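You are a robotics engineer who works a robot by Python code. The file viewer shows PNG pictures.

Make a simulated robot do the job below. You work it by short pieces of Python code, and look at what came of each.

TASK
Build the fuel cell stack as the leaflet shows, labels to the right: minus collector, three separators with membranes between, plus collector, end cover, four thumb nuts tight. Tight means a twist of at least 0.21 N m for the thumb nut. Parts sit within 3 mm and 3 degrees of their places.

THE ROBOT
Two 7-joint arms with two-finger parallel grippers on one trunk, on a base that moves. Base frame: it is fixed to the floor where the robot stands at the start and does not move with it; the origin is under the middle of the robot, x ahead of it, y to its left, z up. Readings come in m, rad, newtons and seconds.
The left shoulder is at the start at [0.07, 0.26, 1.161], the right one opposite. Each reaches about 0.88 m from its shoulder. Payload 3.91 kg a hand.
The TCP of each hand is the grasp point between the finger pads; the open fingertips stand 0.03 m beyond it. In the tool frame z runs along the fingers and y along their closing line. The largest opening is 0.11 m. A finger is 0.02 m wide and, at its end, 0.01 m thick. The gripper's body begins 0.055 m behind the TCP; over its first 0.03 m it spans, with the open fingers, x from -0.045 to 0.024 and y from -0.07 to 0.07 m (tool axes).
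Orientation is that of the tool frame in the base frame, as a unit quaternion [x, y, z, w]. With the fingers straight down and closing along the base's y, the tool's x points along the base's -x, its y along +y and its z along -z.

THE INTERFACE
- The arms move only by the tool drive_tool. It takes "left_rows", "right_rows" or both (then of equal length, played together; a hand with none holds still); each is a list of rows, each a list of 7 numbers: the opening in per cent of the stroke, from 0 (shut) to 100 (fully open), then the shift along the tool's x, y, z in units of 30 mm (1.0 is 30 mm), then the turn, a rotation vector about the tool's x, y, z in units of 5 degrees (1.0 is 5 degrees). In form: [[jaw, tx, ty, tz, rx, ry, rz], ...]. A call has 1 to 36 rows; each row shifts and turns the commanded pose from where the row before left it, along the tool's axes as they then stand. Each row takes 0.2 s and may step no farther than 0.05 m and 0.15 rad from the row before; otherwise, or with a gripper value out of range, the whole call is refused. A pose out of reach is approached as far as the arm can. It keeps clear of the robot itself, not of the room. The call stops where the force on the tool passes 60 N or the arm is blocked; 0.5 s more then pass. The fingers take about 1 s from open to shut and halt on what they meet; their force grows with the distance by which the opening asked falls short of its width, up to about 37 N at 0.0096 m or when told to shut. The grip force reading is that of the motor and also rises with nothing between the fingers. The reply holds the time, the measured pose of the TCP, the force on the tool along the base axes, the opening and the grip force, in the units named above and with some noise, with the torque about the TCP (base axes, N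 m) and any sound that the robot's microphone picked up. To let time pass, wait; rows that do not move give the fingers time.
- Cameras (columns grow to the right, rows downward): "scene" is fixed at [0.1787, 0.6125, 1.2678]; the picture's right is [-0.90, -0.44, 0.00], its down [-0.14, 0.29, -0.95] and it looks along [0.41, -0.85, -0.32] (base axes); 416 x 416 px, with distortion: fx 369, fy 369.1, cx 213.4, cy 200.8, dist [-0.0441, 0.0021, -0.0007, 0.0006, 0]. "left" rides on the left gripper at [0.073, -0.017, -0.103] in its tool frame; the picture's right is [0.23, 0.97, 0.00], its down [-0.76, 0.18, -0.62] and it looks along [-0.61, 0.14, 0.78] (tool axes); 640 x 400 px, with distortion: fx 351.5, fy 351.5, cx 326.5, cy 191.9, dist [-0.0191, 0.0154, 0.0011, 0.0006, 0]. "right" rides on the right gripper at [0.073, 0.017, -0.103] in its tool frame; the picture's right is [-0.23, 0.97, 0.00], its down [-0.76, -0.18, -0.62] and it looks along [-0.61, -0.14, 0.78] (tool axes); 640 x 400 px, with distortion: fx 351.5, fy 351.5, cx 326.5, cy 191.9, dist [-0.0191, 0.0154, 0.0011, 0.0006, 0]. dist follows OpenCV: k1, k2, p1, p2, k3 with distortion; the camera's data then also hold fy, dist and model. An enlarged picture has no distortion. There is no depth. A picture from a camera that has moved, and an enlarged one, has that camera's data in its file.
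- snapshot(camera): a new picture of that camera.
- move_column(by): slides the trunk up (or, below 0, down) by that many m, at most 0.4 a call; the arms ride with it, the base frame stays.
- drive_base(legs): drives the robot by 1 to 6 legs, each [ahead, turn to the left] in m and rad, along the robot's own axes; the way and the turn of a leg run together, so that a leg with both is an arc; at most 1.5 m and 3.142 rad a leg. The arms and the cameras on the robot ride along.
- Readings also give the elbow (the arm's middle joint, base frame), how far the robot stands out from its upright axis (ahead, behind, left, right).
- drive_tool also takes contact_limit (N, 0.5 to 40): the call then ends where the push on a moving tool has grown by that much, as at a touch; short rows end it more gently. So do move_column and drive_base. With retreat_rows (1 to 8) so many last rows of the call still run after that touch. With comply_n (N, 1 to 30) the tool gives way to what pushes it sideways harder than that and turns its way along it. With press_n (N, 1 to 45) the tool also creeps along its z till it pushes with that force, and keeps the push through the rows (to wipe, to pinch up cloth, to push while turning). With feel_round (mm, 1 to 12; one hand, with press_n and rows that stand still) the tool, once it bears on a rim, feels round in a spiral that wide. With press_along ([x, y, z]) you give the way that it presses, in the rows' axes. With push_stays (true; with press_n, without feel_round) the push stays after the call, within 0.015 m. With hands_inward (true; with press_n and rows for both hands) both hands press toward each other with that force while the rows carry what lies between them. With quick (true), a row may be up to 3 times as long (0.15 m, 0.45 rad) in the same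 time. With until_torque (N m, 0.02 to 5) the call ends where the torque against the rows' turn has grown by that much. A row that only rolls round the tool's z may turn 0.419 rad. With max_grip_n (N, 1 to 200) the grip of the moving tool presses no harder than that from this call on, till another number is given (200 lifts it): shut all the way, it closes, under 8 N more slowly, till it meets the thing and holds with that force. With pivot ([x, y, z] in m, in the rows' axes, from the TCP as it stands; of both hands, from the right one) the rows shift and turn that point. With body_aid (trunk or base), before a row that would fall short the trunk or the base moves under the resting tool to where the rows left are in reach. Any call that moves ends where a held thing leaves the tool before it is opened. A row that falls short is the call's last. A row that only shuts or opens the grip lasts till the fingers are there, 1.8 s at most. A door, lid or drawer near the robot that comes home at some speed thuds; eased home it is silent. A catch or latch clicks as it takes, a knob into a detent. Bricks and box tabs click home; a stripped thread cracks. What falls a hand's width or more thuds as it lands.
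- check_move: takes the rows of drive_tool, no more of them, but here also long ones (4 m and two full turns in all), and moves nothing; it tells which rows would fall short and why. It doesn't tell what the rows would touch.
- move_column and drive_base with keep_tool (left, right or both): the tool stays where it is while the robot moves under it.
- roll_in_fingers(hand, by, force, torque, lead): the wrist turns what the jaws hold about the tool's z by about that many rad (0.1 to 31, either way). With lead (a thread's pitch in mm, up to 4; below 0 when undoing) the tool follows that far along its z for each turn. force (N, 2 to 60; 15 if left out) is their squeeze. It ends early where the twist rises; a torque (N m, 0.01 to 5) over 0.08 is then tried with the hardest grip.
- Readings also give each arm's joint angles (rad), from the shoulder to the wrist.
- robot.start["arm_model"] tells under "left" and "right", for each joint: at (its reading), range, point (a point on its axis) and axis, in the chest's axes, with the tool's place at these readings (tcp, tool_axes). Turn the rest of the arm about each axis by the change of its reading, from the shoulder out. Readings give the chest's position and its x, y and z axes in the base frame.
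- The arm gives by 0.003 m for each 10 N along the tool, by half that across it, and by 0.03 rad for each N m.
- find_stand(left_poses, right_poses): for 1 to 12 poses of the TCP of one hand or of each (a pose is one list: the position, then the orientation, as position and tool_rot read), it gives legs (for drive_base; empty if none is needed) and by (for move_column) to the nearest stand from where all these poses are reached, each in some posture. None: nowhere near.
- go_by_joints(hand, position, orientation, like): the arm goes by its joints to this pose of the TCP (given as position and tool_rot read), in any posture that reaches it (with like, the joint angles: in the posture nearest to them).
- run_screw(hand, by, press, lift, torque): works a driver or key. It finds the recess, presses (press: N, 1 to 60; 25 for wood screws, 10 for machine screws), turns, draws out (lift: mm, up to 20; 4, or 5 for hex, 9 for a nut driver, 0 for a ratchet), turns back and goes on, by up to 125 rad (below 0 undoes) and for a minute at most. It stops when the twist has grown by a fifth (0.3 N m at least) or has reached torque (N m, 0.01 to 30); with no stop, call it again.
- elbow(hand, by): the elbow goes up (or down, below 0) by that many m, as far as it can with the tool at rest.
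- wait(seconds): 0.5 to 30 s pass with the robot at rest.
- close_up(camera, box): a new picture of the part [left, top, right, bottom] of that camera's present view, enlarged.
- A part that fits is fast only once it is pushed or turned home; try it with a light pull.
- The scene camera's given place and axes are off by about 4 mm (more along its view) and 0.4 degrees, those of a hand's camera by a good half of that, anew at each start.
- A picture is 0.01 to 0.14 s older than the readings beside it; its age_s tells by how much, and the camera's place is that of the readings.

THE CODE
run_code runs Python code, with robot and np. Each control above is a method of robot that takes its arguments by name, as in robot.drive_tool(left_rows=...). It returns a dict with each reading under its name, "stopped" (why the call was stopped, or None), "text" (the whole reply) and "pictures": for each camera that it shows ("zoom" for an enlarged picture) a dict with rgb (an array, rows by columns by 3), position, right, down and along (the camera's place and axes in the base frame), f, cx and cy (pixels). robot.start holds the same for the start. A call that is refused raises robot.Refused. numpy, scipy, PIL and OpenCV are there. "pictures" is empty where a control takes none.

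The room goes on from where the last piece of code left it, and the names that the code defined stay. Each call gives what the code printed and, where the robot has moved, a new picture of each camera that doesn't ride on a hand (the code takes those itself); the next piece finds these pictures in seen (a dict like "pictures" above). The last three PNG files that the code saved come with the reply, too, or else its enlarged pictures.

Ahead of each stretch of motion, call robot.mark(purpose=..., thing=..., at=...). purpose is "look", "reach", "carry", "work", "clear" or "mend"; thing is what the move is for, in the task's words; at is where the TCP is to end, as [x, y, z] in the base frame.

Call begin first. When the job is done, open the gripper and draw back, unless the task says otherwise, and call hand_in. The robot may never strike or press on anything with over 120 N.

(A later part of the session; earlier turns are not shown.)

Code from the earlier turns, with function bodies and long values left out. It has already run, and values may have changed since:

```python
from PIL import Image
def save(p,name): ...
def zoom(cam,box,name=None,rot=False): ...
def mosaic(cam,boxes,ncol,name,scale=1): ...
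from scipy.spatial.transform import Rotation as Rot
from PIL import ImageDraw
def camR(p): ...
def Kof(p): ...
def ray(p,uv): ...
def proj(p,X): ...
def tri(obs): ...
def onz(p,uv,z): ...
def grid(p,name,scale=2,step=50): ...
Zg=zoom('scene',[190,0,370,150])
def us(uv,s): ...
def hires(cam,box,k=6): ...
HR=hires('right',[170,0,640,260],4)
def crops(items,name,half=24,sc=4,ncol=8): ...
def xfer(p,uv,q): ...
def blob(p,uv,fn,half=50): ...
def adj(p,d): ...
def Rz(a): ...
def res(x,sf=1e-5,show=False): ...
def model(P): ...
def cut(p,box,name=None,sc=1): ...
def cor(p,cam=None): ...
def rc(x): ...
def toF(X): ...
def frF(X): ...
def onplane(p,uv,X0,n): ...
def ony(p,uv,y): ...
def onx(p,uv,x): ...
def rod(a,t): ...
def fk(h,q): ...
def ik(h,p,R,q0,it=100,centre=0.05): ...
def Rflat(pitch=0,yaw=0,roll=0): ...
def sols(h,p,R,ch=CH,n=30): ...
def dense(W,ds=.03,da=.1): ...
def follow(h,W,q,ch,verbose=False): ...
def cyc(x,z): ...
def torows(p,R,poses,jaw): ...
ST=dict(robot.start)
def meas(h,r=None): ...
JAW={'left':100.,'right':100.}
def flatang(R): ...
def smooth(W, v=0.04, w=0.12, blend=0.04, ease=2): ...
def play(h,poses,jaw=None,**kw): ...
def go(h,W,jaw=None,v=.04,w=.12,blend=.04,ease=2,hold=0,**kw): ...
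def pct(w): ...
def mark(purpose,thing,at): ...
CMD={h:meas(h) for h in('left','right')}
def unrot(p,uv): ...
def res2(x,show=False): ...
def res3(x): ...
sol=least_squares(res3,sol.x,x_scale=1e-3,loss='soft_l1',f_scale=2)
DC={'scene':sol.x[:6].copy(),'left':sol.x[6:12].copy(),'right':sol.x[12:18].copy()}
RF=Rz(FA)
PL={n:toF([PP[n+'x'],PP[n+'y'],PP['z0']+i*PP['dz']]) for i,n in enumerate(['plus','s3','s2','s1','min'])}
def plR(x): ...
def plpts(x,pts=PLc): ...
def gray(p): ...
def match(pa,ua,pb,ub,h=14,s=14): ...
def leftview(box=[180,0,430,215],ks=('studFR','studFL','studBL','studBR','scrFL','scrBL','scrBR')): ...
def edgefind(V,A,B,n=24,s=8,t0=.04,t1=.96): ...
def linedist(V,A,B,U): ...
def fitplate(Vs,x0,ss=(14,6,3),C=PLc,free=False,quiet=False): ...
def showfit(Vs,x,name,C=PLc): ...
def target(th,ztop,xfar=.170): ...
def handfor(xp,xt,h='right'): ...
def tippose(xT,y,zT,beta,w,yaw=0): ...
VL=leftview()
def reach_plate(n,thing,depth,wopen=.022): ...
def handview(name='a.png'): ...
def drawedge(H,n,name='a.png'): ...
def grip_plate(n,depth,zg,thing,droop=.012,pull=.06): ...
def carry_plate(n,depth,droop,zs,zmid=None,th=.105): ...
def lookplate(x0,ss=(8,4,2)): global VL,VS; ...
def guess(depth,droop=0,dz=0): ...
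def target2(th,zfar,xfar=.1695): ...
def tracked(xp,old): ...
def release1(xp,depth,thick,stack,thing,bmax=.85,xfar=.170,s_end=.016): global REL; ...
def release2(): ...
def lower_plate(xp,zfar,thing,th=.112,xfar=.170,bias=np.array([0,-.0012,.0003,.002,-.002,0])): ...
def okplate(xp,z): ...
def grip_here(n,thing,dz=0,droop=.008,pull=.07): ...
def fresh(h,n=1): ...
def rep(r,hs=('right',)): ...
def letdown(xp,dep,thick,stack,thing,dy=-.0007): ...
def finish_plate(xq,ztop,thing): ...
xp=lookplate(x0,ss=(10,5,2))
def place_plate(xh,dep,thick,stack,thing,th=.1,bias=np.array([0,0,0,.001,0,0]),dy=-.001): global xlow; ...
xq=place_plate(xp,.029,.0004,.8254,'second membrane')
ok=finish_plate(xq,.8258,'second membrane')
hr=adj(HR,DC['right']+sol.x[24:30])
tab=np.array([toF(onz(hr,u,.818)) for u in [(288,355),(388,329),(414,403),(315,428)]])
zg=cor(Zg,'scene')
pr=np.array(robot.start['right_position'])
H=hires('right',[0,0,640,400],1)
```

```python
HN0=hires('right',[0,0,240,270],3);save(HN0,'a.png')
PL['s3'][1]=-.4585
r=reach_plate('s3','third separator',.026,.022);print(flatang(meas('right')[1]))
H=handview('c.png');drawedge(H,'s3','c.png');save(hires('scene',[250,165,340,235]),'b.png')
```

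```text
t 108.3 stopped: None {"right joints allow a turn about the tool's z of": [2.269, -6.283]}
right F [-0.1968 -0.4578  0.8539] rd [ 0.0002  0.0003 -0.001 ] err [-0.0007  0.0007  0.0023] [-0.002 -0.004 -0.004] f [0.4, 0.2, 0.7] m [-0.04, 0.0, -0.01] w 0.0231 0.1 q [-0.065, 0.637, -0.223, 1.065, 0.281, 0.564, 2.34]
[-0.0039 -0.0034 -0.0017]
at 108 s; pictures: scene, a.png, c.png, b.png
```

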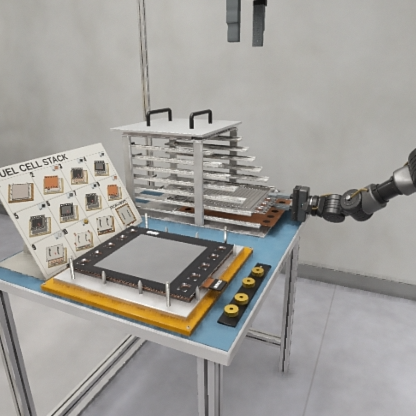

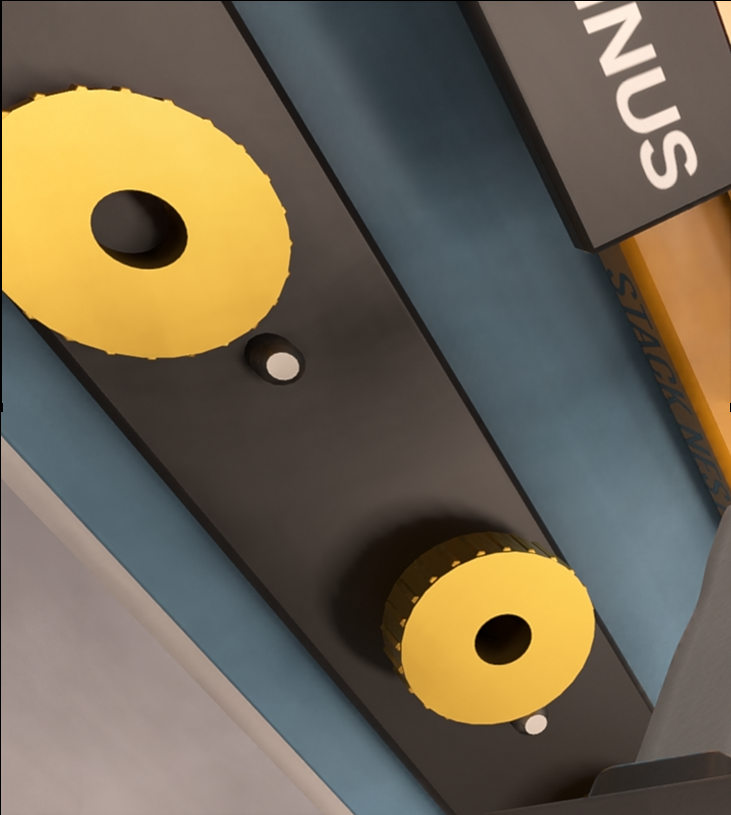

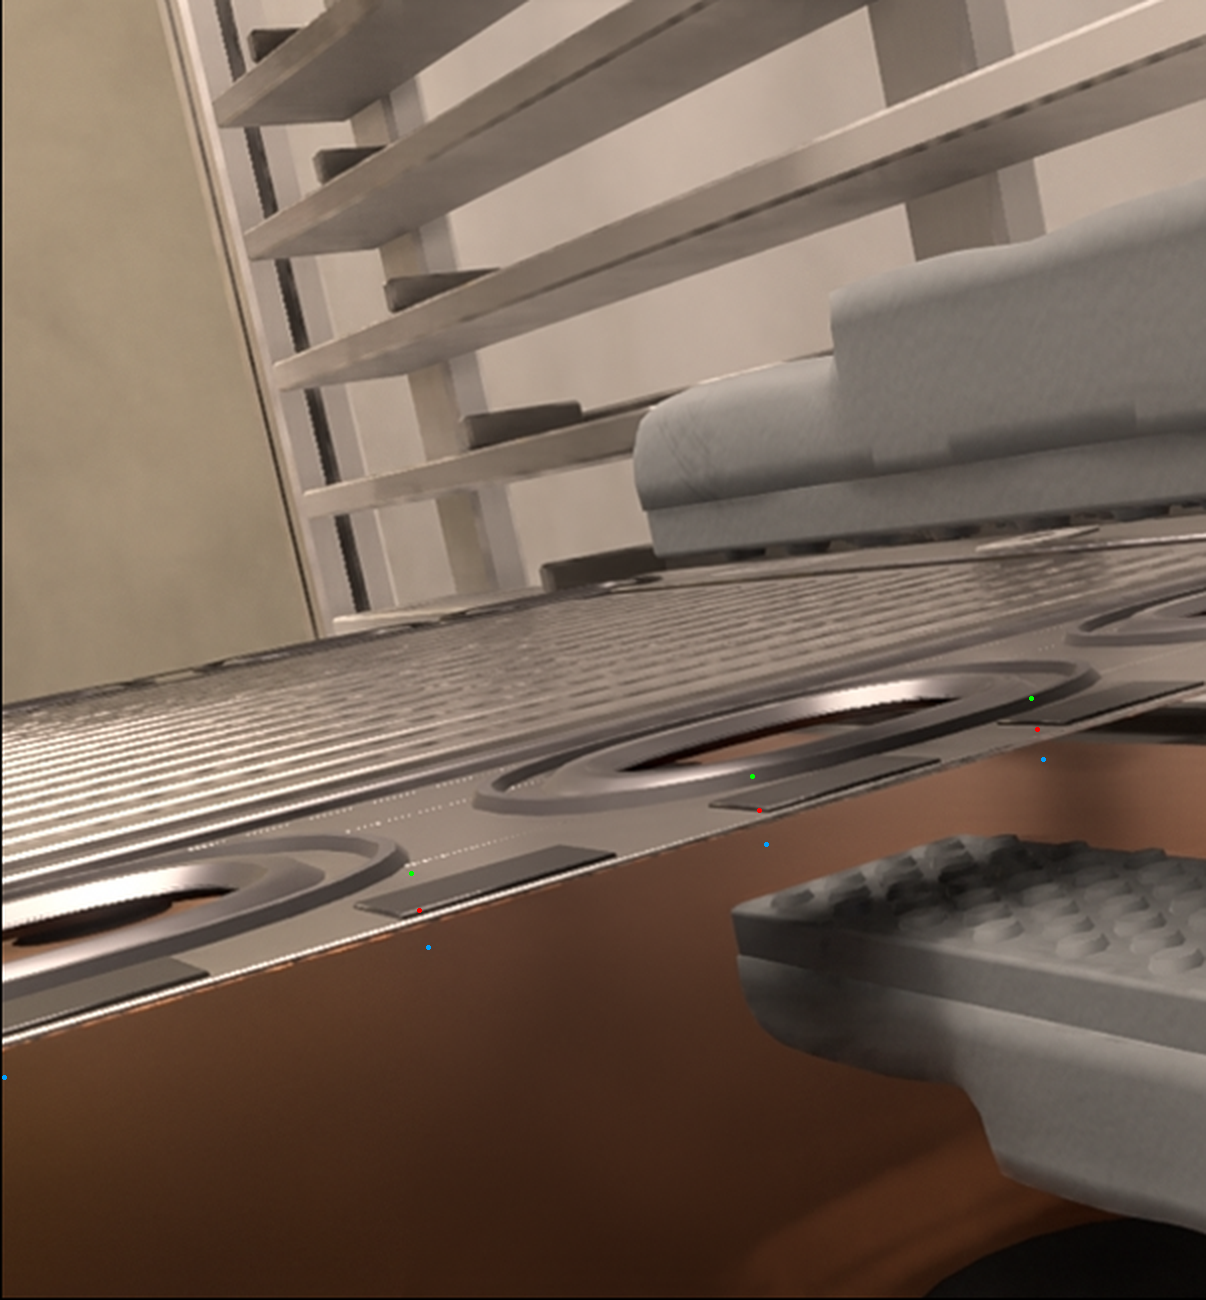

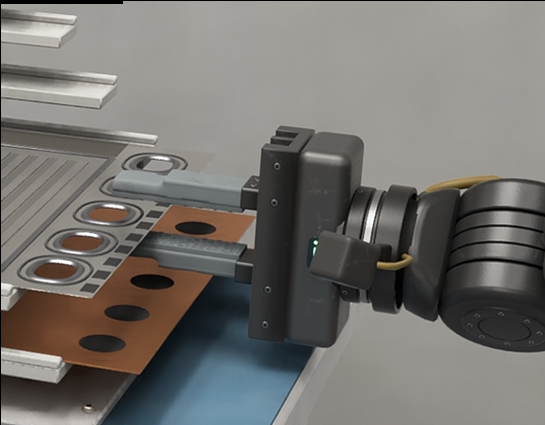

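```python
dep=grip_here('s3','third separator',droop=.003)
if dep and ST['right_moment'][1]>.17 and .001<ST['right_width']<.003:
    CMD['right']=meas('right')
    r=carry_plate('s3',dep,.003,.8259);x0=guess(dep,.003);print(x0)
    xp=lookplate(x0,ss=(10,5,2))
```

```text
t 108.8 stopped: None {'left_mean force': [-0.22, -0.23, 0.17], 'right_mean force': [-0.15, 0.09, -0.65], "right joints allow a turn about the tool's z of": [2.269, -6.283]}
right F [-0.1957 -0.4585  0.8516] rd [0.0003 0.0003 0.0008] err [ 0.0011 -0.0007 -0.0023] [ 0.002  0.004 -0.   ] f [-0.6, -0.4, 0.3] m [0.01, 0.1, -0.01] w 0.0022 36.7 q [-0.065, 0.637, -0.223, 1.065, 0.279, 0.562, 2.34]
depth 0.026391826047520967
t 110.0 stopped: None {"right joints allow a turn about the tool's z of": [1.92, -6.109]}
right F [-0.2645 -0.4603  0.8528] rd [-0.0014  0.0012 -0.0013] err [ 0.0013 -0.0017 -0.0018] [ 0.     0.008 -0.002] f [-0.5, 0.4, 0.2] m [-0.02, 0.26, -0.03] w 0.0019 36.7 q [-0.264, 0.665, -0.18, 1.192, 0.379, 0.585, 2.388]
[-0.002  -0.0032  0.0007]
28 every row is in reach
t 116.2 stopped: None {"right joints allow a turn about the tool's z of": [0.524, -5.061]}
right F [-0.1778  0.0038  0.8849] rd [ 0.0008 -0.     -0.    ] err [-0.0033  0.0026 -0.0012] [ 0.001 -0.004  0.002] f [0.2, 0.3, -1.0] m [-0.02, 0.23, -0.01] w 0.0019 37.2 q [-0.117, -0.07, -0.534, 1.55, 0.496, 0.033, 1.506]
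[-0.005   0.004   0.8679  0.0016  0.1012  0.001 ]
left reg 7 [-0.0008  0.0007  0.0004  0.0015 -0.0009  0.0017] 0.20431757906237638
fit [-0.0047  0.0035  0.8677  0.0044  0.1037 -0.0012  0.      0.    ] [(21, 0.1, 0.1), (19, 0.5, 0.5), (23, 0.1, 0.6), (23, 0.3, 0.4), (16, -0.1, 0.1), (23, -0.3, 0.3), (20, 0.1, 0.2), (23, 0.1, 0.1)]
corners FL FR BR BL [array([-0.1744,  0.1378,  0.8851]), array([-0.1731, -0.1322,  0.8855]), array([ 0.165 , -0.1307,  0.8503]), array([0.1638, 0.1393, 0.8499])]
at 116 s; pictures: scene, a.png, b.png, c.png
```

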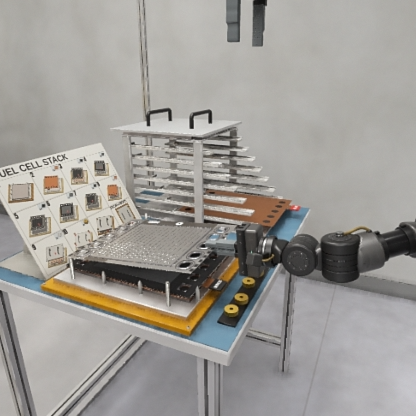

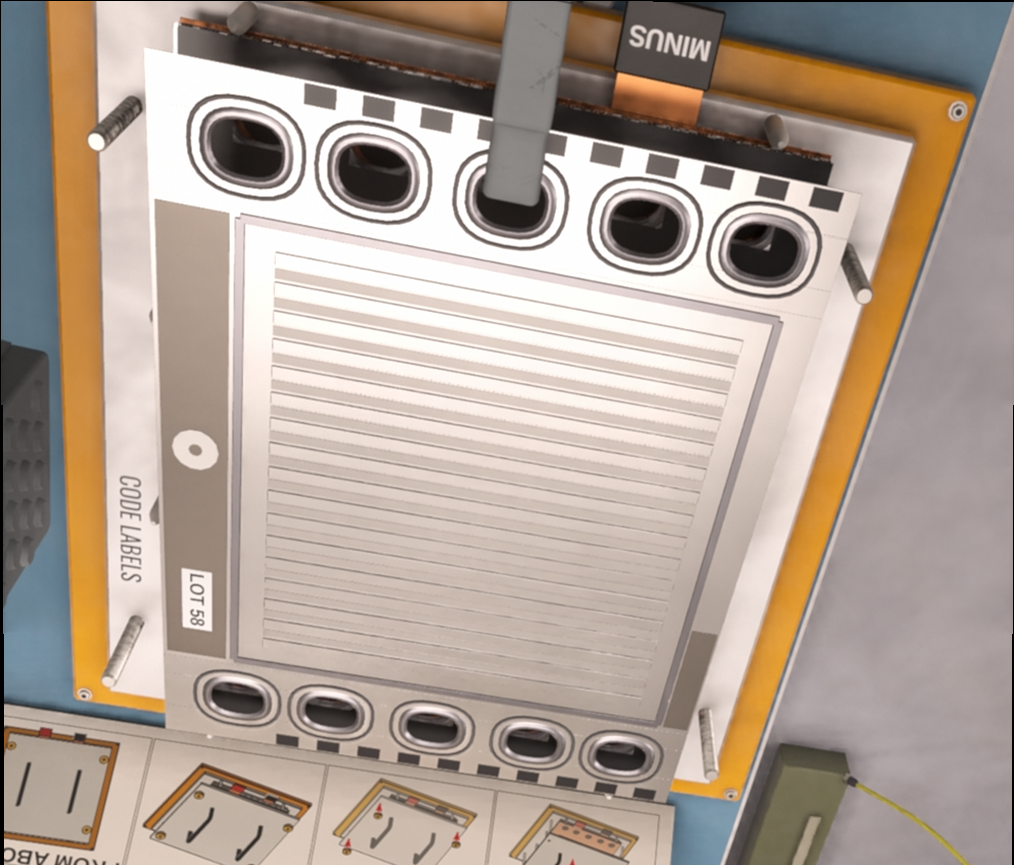

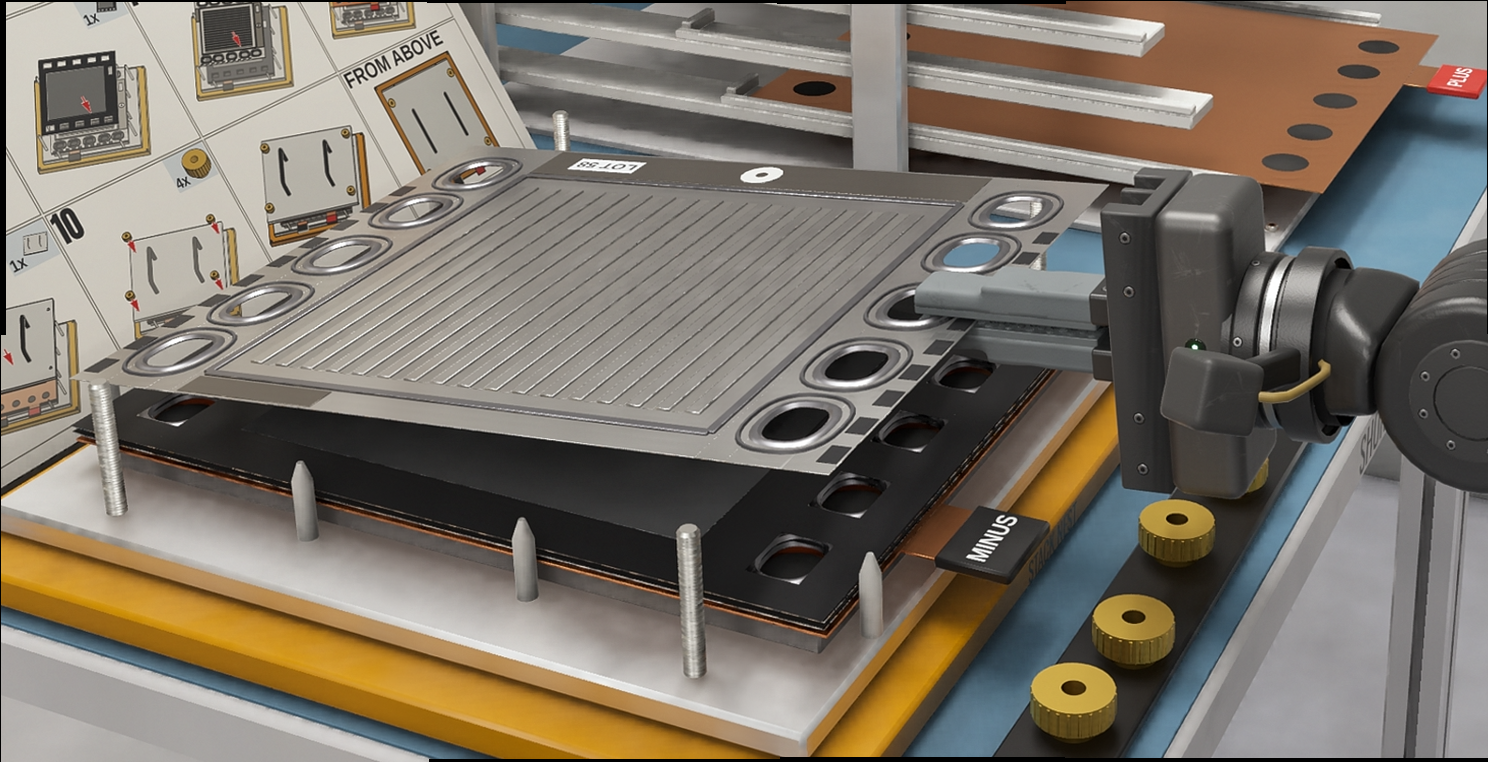

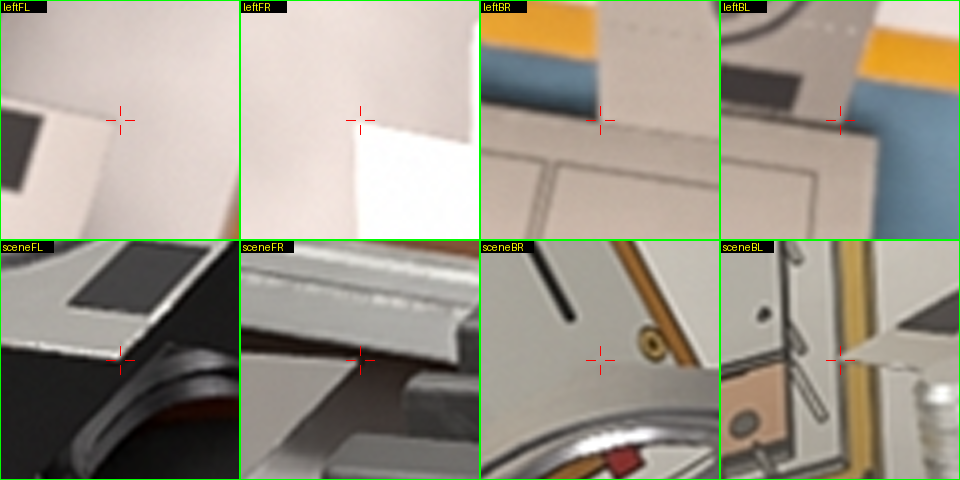

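```python
xq=place_plate(xp,.0262,.0023,.8259,'third separator',th=.096,bias=np.zeros(6),dy=-.0004)
ok=finish_plate(xq,.8271,'third separator');print(ok)
```

```text
body low [-0.2372  0.0013  0.8099]
t 117.8 stopped: None {"right joints allow a turn about the tool's z of": [0.524, -5.236]}
right F [-0.1712  0.0007  0.8617] rd [-0.0008 -0.0006 -0.0005] err [ 0.0013 -0.0002  0.0024] [-0.005 -0.011  0.006] f [-0.5, 0.0, -1.3] m [-0.09, 0.0, -0.02] w 0.0019 36.5 q [-0.089, -0.075, -0.515, 1.433, 0.48, 0.129, 1.553]
[0.0008 0.     0.8433 0.     0.096  0.    ] [ 0.0022  0.0007  0.8477  0.0056  0.0852 -0.0049]
left reg 7 [-0.0008  0.0007  0.0003  0.0015 -0.0011  0.0018] 0.2548600653774997
fit [ 0.0018 -0.0009  0.8477  0.0051  0.0812 -0.004   0.      0.    ] [(22, 0.2, 0.2), (20, 0.3, 0.3), (24, 0.9, 0.9), (17, 0.3, 0.5), (18, -0.4, 0.4), (23, -0.6, 0.7), (24, 0.1, 0.2), (23, 0.1, 0.1)]
corners FL FR BR BL [array([-0.1684,  0.1333,  0.861 ]), array([-0.1669, -0.1367,  0.8621]), array([ 0.172 , -0.135 ,  0.8345]), array([0.1705, 0.135 , 0.8334])]
check
check
False
at 118 s; pictures: scene, a.png, b.png, c.png
```

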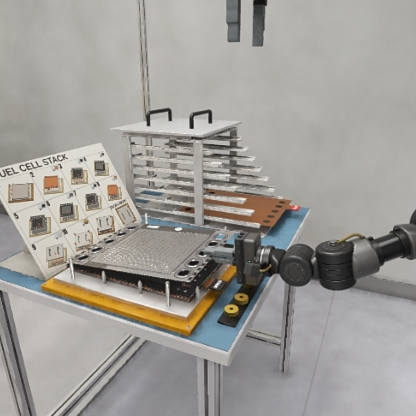

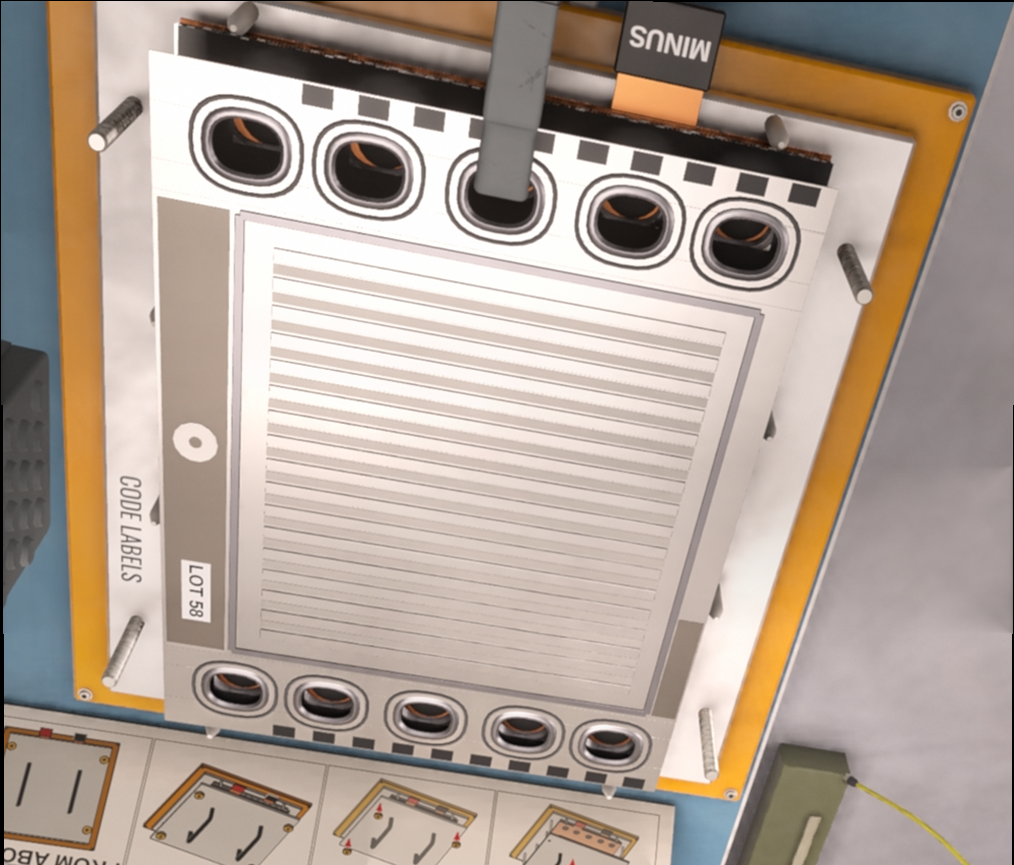

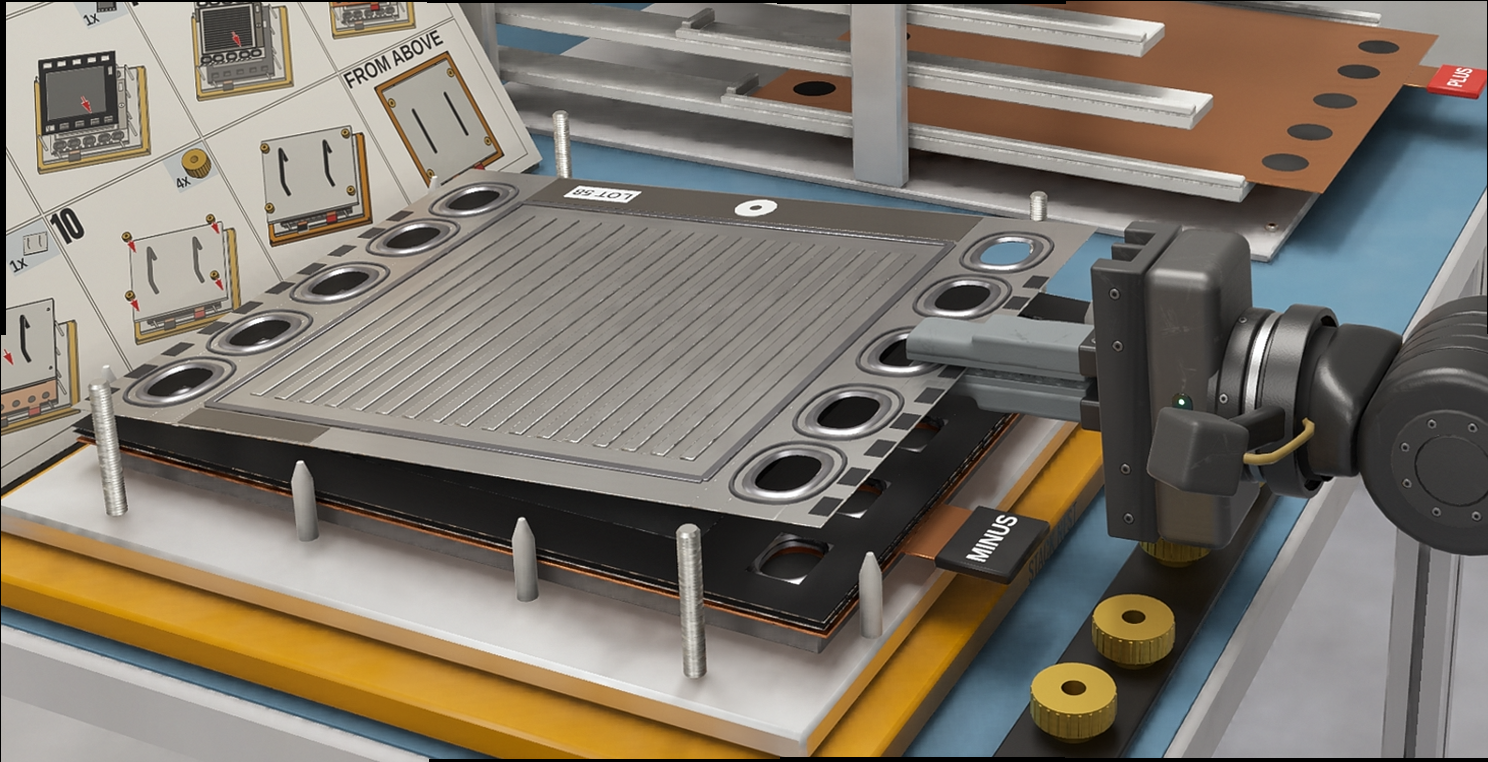

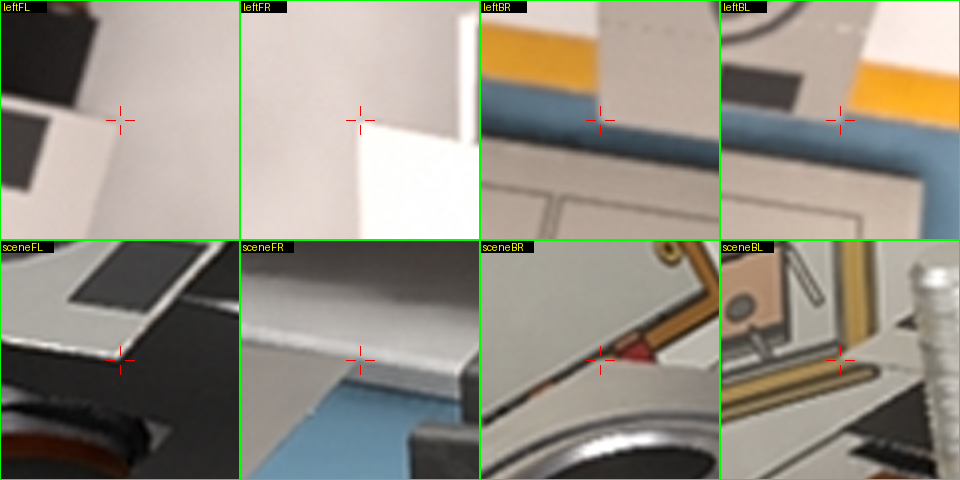

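```python
CMD['right']=meas('right');p,R=CMD['right']
T=(p+RF@[-.002,.0012,-.001],Rz(-.004)@R@Rot.from_rotvec([.008,0,0]).as_matrix())
mark('carry','third separator',T[0]);old=meas('right');r=play('right',[T]);x0=tracked(xlow,old);print(x0)
xlow=lookplate(x0+[0,0,-.0005,0,.003,0],ss=(6,3,2))
P=np.array([toF(a) for a in plpts(xlow)])
if P[2:,2].max()<.8315 and P[2:,0].max()<.1713:
    xq=letdown(xlow,.0262,.0023,.8259,'third separator',-.0004);ok=finish_plate(xq,.8271,'third separator');print(ok)
```

```text
t 118.5 stopped: None {"right joints allow a turn about the tool's z of": [0.524, -5.236]}
right F [-0.1724  0.0006  0.8595] rd [-0.0005  0.0015  0.0019] err [ 0.0008 -0.0012 -0.0012] [ 0.007  0.005 -0.008] f [0.1, 0.6, -0.9] m [-0.05, 0.11, 0.02] w 0.0019 37.3 q [-0.094, -0.086, -0.511, 1.433, 0.489, 0.12, 1.55]
[ 0.0004 -0.003   0.8433 -0.0066  0.0941  0.0029]
left reg 7 [ 0.0004 -0.0012  0.0002 -0.0006 -0.0022  0.0015] 0.1509210982287641
fit [-0.     -0.0008  0.8434 -0.0044  0.0945  0.0017  0.      0.    ] [(22, 0.2, 0.2), (22, 0.2, 0.3), (24, 0.2, 0.3), (16, 0.4, 0.5), (20, -0.4, 0.4), (23, -0.5, 0.5), (23, 0.1, 0.4), (24, 0.1, 0.1)]
corners FL FR BR BL [array([-0.1687,  0.135 ,  0.8597]), array([-0.1699, -0.135 ,  0.8592]), array([ 0.1686, -0.1365,  0.8271]), array([0.1698, 0.1335, 0.8276])]
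E [-0.1682  0.001   0.858 ] [0.0006 0.0003 0.    ] {'y': np.float64(0.00095196229730436), 'zT': 0.8368999999999999, 'w': 0.0262, 'b': 0.85, 'stack': 0.8263999999999999, 'xT': np.float64(-0.15832530955049573), 'dx': np.float64(0.0005172356373318587)}
pitch 0.09252669242016442 0.09347705400502937
t 121.0 stopped: None {"right joints allow a turn about the tool's z of": [0.0, -6.283]}
right F [-0.1703  0.0015  0.8685] rd [0.001  0.0001 0.0009] err [-0.002   0.0005  0.0004] [-0.001 -0.     0.004] f [-0.9, 0.5, -0.4] m [0.04, 0.0, -0.01] w 0.0262 0.9 q [0.079, -0.126, -0.555, 1.703, 0.81, -1.021, 1.206]
left reg 7 [ 0.0004 -0.0013  0.0001 -0.0005 -0.0022  0.0015] 0.1708613081162298
fit [ 0.0012 -0.0016  0.8383  0.0011  0.0659 -0.      0.      0.    ] [(19, 0.3, 0.3), (21, 0.3, 0.3), (24, 0.4, 0.5), (18, 0.3, 0.3), (20, -0.3, 0.3), (21, -0.3, 0.4), (22, 0.1, 0.3), (23, 0.1, 0.2)]
corners FL FR BR BL [array([-0.1686,  0.1333,  0.8495]), array([-0.1683, -0.1367,  0.8495]), array([ 0.171 , -0.1364,  0.8271]), array([0.1707, 0.1336, 0.8271])]
t 122.7 stopped: None {"right joints allow a turn about the tool's z of": [0.175, -6.283]}
right F [-0.2023  0.0023  0.8705] rd [0.0008 0.     0.0019] err [-0.0017  0.0013  0.0001] [-0.002  0.003  0.004] f [0.4, -0.6, -0.1] m [0.0, 0.04, 0.0] w 0.026 0.1 q [-0.009, -0.108, -0.604, 1.794, 0.869, -0.963, 1.166]
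left reg 7 [ 0.0004 -0.0013  0.0001 -0.0005 -0.0022  0.0015] 0.17185796068974926
fit [ 0.0008 -0.0008  0.8272 -0.      0.0004  0.0008  0.      0.    ] [(23, 0.1, 0.1), (18, 1.2, 1.2), (24, 0.8, 0.8), (24, 0.2, 0.2), (23, -0.1, 0.1), (21, -0.3, 0.4), (23, -0.1, 0.1), (23, 0.0, 0.2)]
corners FL FR BR BL [array([-0.1692,  0.1342,  0.8274]), array([-0.1692, -0.1358,  0.8272]), array([ 0.1708, -0.1358,  0.827 ]), array([0.1708, 0.1342, 0.8273])]
True
at 123 s; pictures: scene, a.png, b.png, c.png
```

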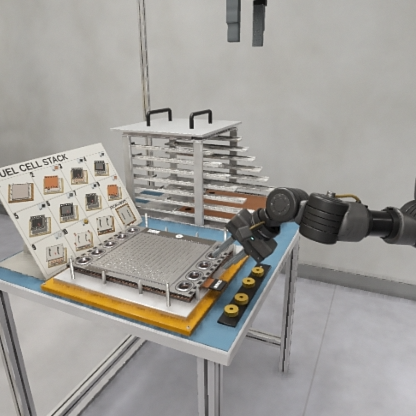

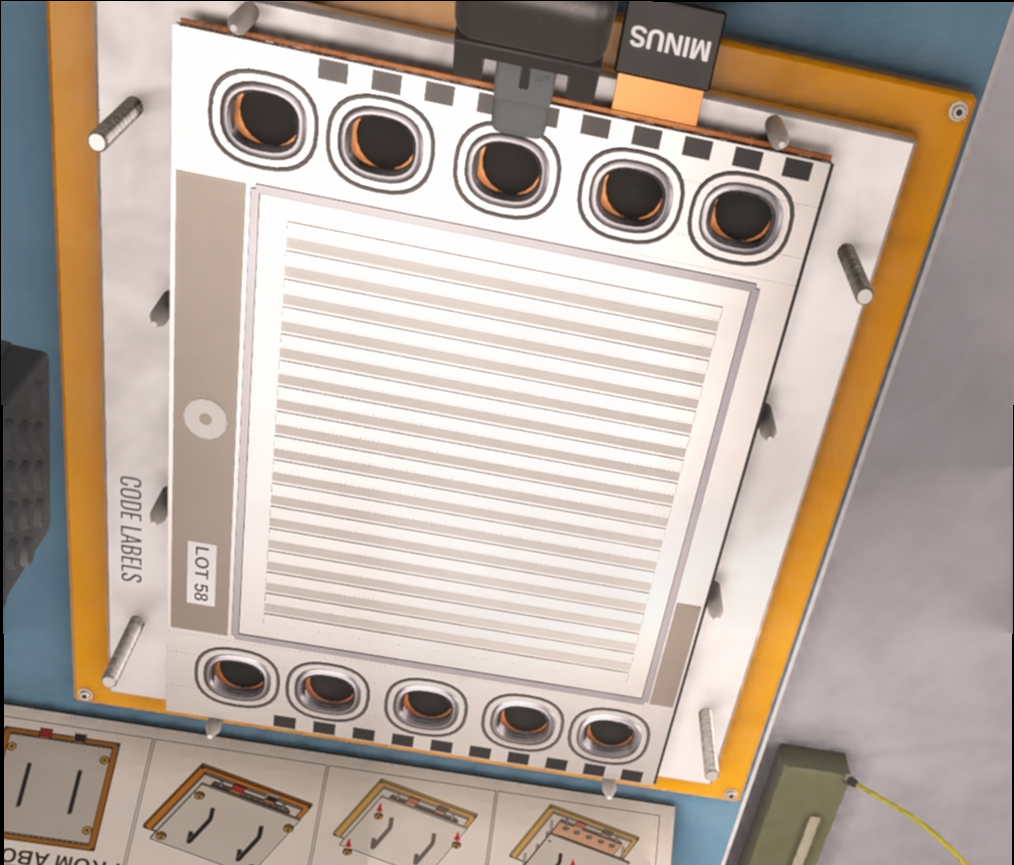

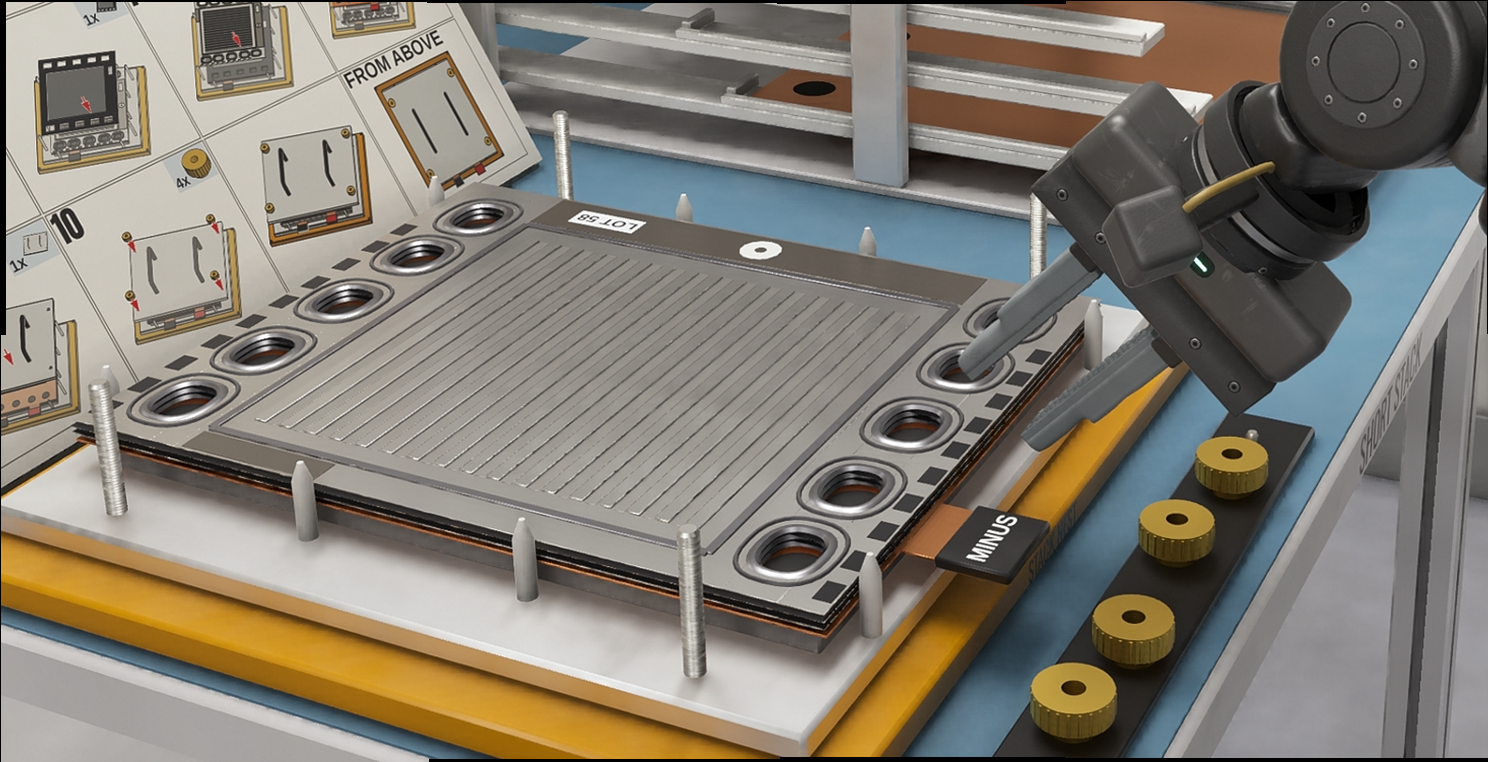

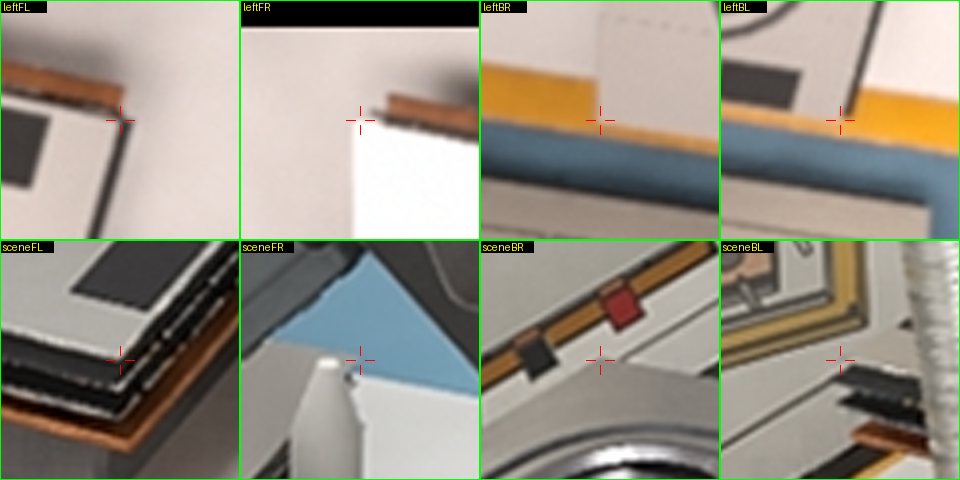

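```python
gp=frF([-.2103,-.4526,.8385]);Rg=Rflat(.068);mark('reach','plus collector',gp)
CMD['right']=meas('right')
W=[(frF([-.25,-.12,.885]),Rflat(.3)),(frF([-.29,-.445,.842]),Rg),(frF([-.262,-.4526,.8395]),Rg)]
poses=smooth([CMD['right']]+W,v=.04,blend=[.06,.02],ease=2)
print(robot.check_move(right_rows=torows(*CMD['right'],poses+[(gp,Rg),(frF([-.545,-.4526,.836]),Rflat(.02)),(frF([-.54,-.13,.915]),Rflat(0)),(frF([-.16,0,.885]),Rflat(.08))],50))['text'])
r=play('right',poses,np.interp(np.arange(len(poses)),[2,11],[JAW['right'],pct(.064)]));print(flatang(meas('right')[1]))
H=cor(hires('right',[110,0,430,200],2));Image.fromarray(H['rgb']).rotate(90,expand=True).resize((H['rgb'].shape[0]*2,H['rgb'].shape[1]*2),Image.LANCZOS).save('c.png');drawedge(H,'plus','c.png');grid(hires('scene',[255,170,350,240]),'b.png',2)
```

```text
every row is in reach
t 126.3 stopped: None {"right joints allow a turn about the tool's z of": [1.92, -6.283]}
right F [-0.2611 -0.4528  0.839 ] rd [-0.0006  0.0007  0.0003] err [ 0.0009 -0.0002 -0.0005] [ 0.002  0.002 -0.003] f [-0.7, 0.7, -0.1] m [0.01, 0.01, 0.03] w 0.0639 0.1 q [-0.26, 0.679, -0.209, 1.216, 0.342, 0.504, 2.372]
[-0.0024  0.0704  0.0021]
at 126 s; pictures: scene, c.png, b.png
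```

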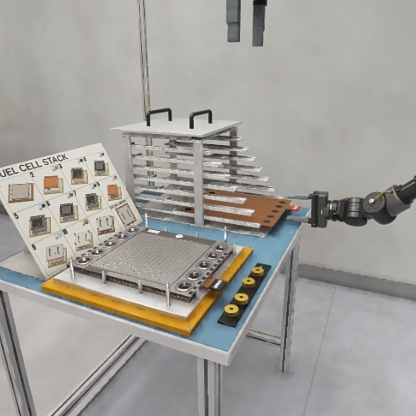

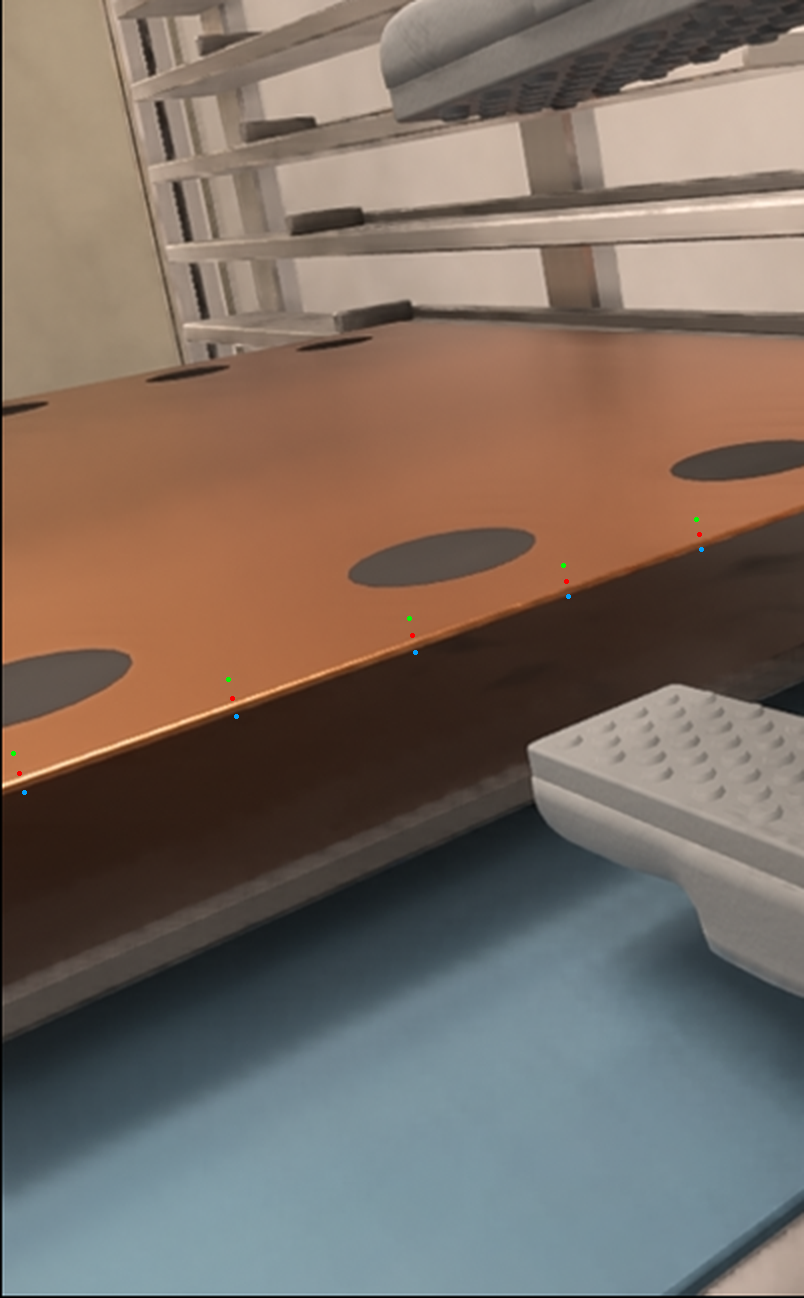

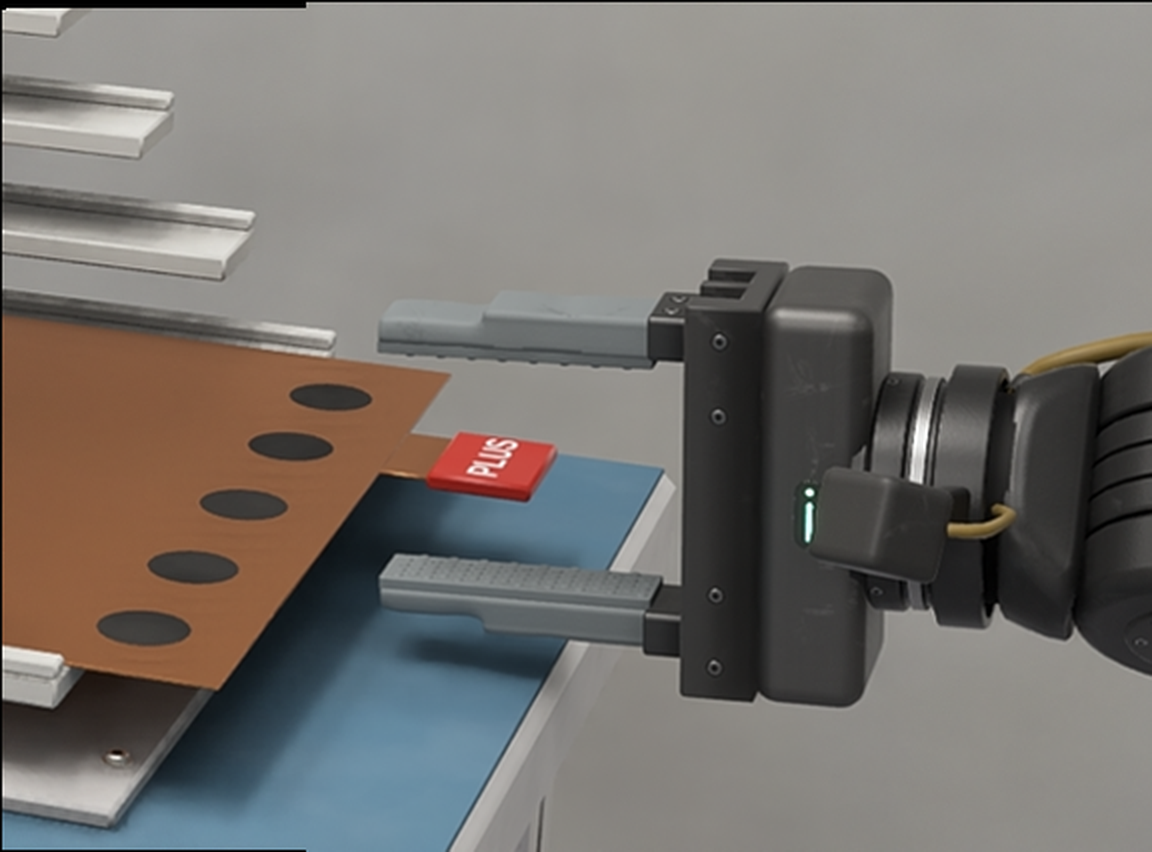

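```python
CMD['right']=meas('right')
r=go('right',[(frF([-.2098,-.4526,.8385]),Rg)],v=.015,ease=1,contact_limit=5);print(flatang(meas('right')[1]))
if not r['stopped'] and np.linalg.norm(ST['right_contact_force'])<3:
    r=play('right',[CMD['right']]*4,[pct(.046),pct(.03),pct(.014),0]);print(flatang(meas('right')[1]))
HS1=cor(hires('scene',[150,170,340,240]));grid(HS1,'b.png',1.4)
```

```text
t 128.9 stopped: None {"right joints allow a turn about the tool's z of": [2.443, -6.283]}
right F [-0.2094 -0.4534  0.8417] rd [-0.001   0.0006 -0.001 ] err [ 0.0005 -0.0008  0.0032] [-0.006 -0.003 -0.002] f [0.0, 0.8, -1.4] m [0.0, -0.07, 0.02] w 0.0639 0.0 q [-0.11, 0.658, -0.243, 1.117, 0.276, 0.494, 2.339]
[-0.0028  0.0655 -0.0064]
t 132.2 stopped: None {'left_mean force': [0.13, -0.09, 0.06], 'right_mean force': [-0.15, -0.01, -1.99], "right joints allow a turn about the tool's z of": [2.269, -6.283]}
right F [-0.2088 -0.4535  0.8407] rd [-0.0016  0.0006 -0.0005] err [ 0.001  -0.0009  0.0022] [ 0.     0.009 -0.004] f [0.7, -0.6, -0.2] m [0.04, 0.49, -0.02] w 0.0009 37.0 q [-0.115, 0.663, -0.241, 1.131, 0.269, 0.478, 2.344]
[-0.0039  0.0767  0.0006]
at 132 s; pictures: scene, b.png
```

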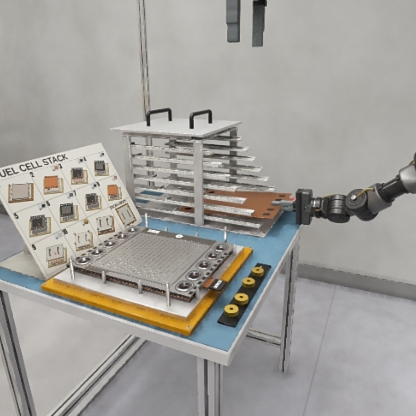

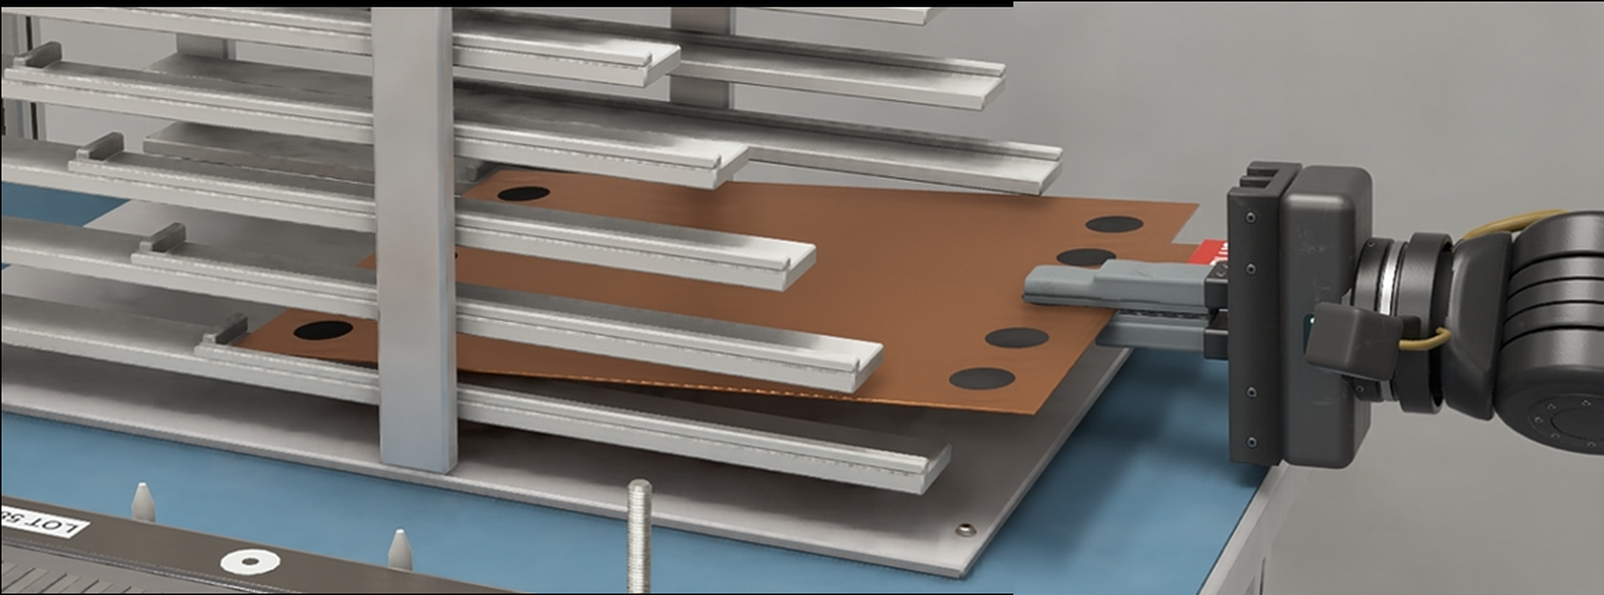

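```python
r=rep(robot.wait(seconds=.5));print(r['text'][-300:])
H=cor(hires('scene',[270,180,339,249]));im=grid(H,'a.png',2.5);p,R=meas('right');d=ImageDraw.Draw(im)
c=p+R@[.024,-.055,-.055];print(toF(c))
for X_,col in ((c,(255,0,0)),([c[0],c[1],.7806],(0,255,0))):
    u=(proj(H,X_)[0]+.5)*2.5;d.ellipse([u[0]-2,u[1]-2,u[0]+2,u[1]+2],fill=col)
im.save('a.png')
```

```text
t 132.7 stopped: None {'left_mean force': [-0.61, -0.05, 0.12], 'right_mean force': [1.0, 0.04, -0.44]}
right F [-0.2092 -0.4537  0.8409] rd [-0.0015  0.0006 -0.0004] err [ 0.0006 -0.0011  0.0024] [ 0.     0.009 -0.003] f [0.8, -0.5, -1.2] m [0.0, 0.4, 0.01] w 0.0009 37.1 q [-0.119, 0.665, -0.239, 1.133, 0.269, 0.476, 2.344]
44]
right_elbow: [0.0651, -0.4908, 1.037]
trunk travel left (down, up): [-0.851, 0.089]
robot x, y, heading: [0.0003, -0.0014, 0.005]
stands out: [0.528, 0.284, 0.327, 0.608]
chest position: [0.0011, -0.0009, 1.341]
chest axes: [[1.0, 0.0001, -0.0008], [-0.0001, 1.0, 0.0009], [0.0008, -0.0009, 1.0]]
[-0.2682 -0.4295  0.7904]
at 133 s; pictures: scene, a.png
```

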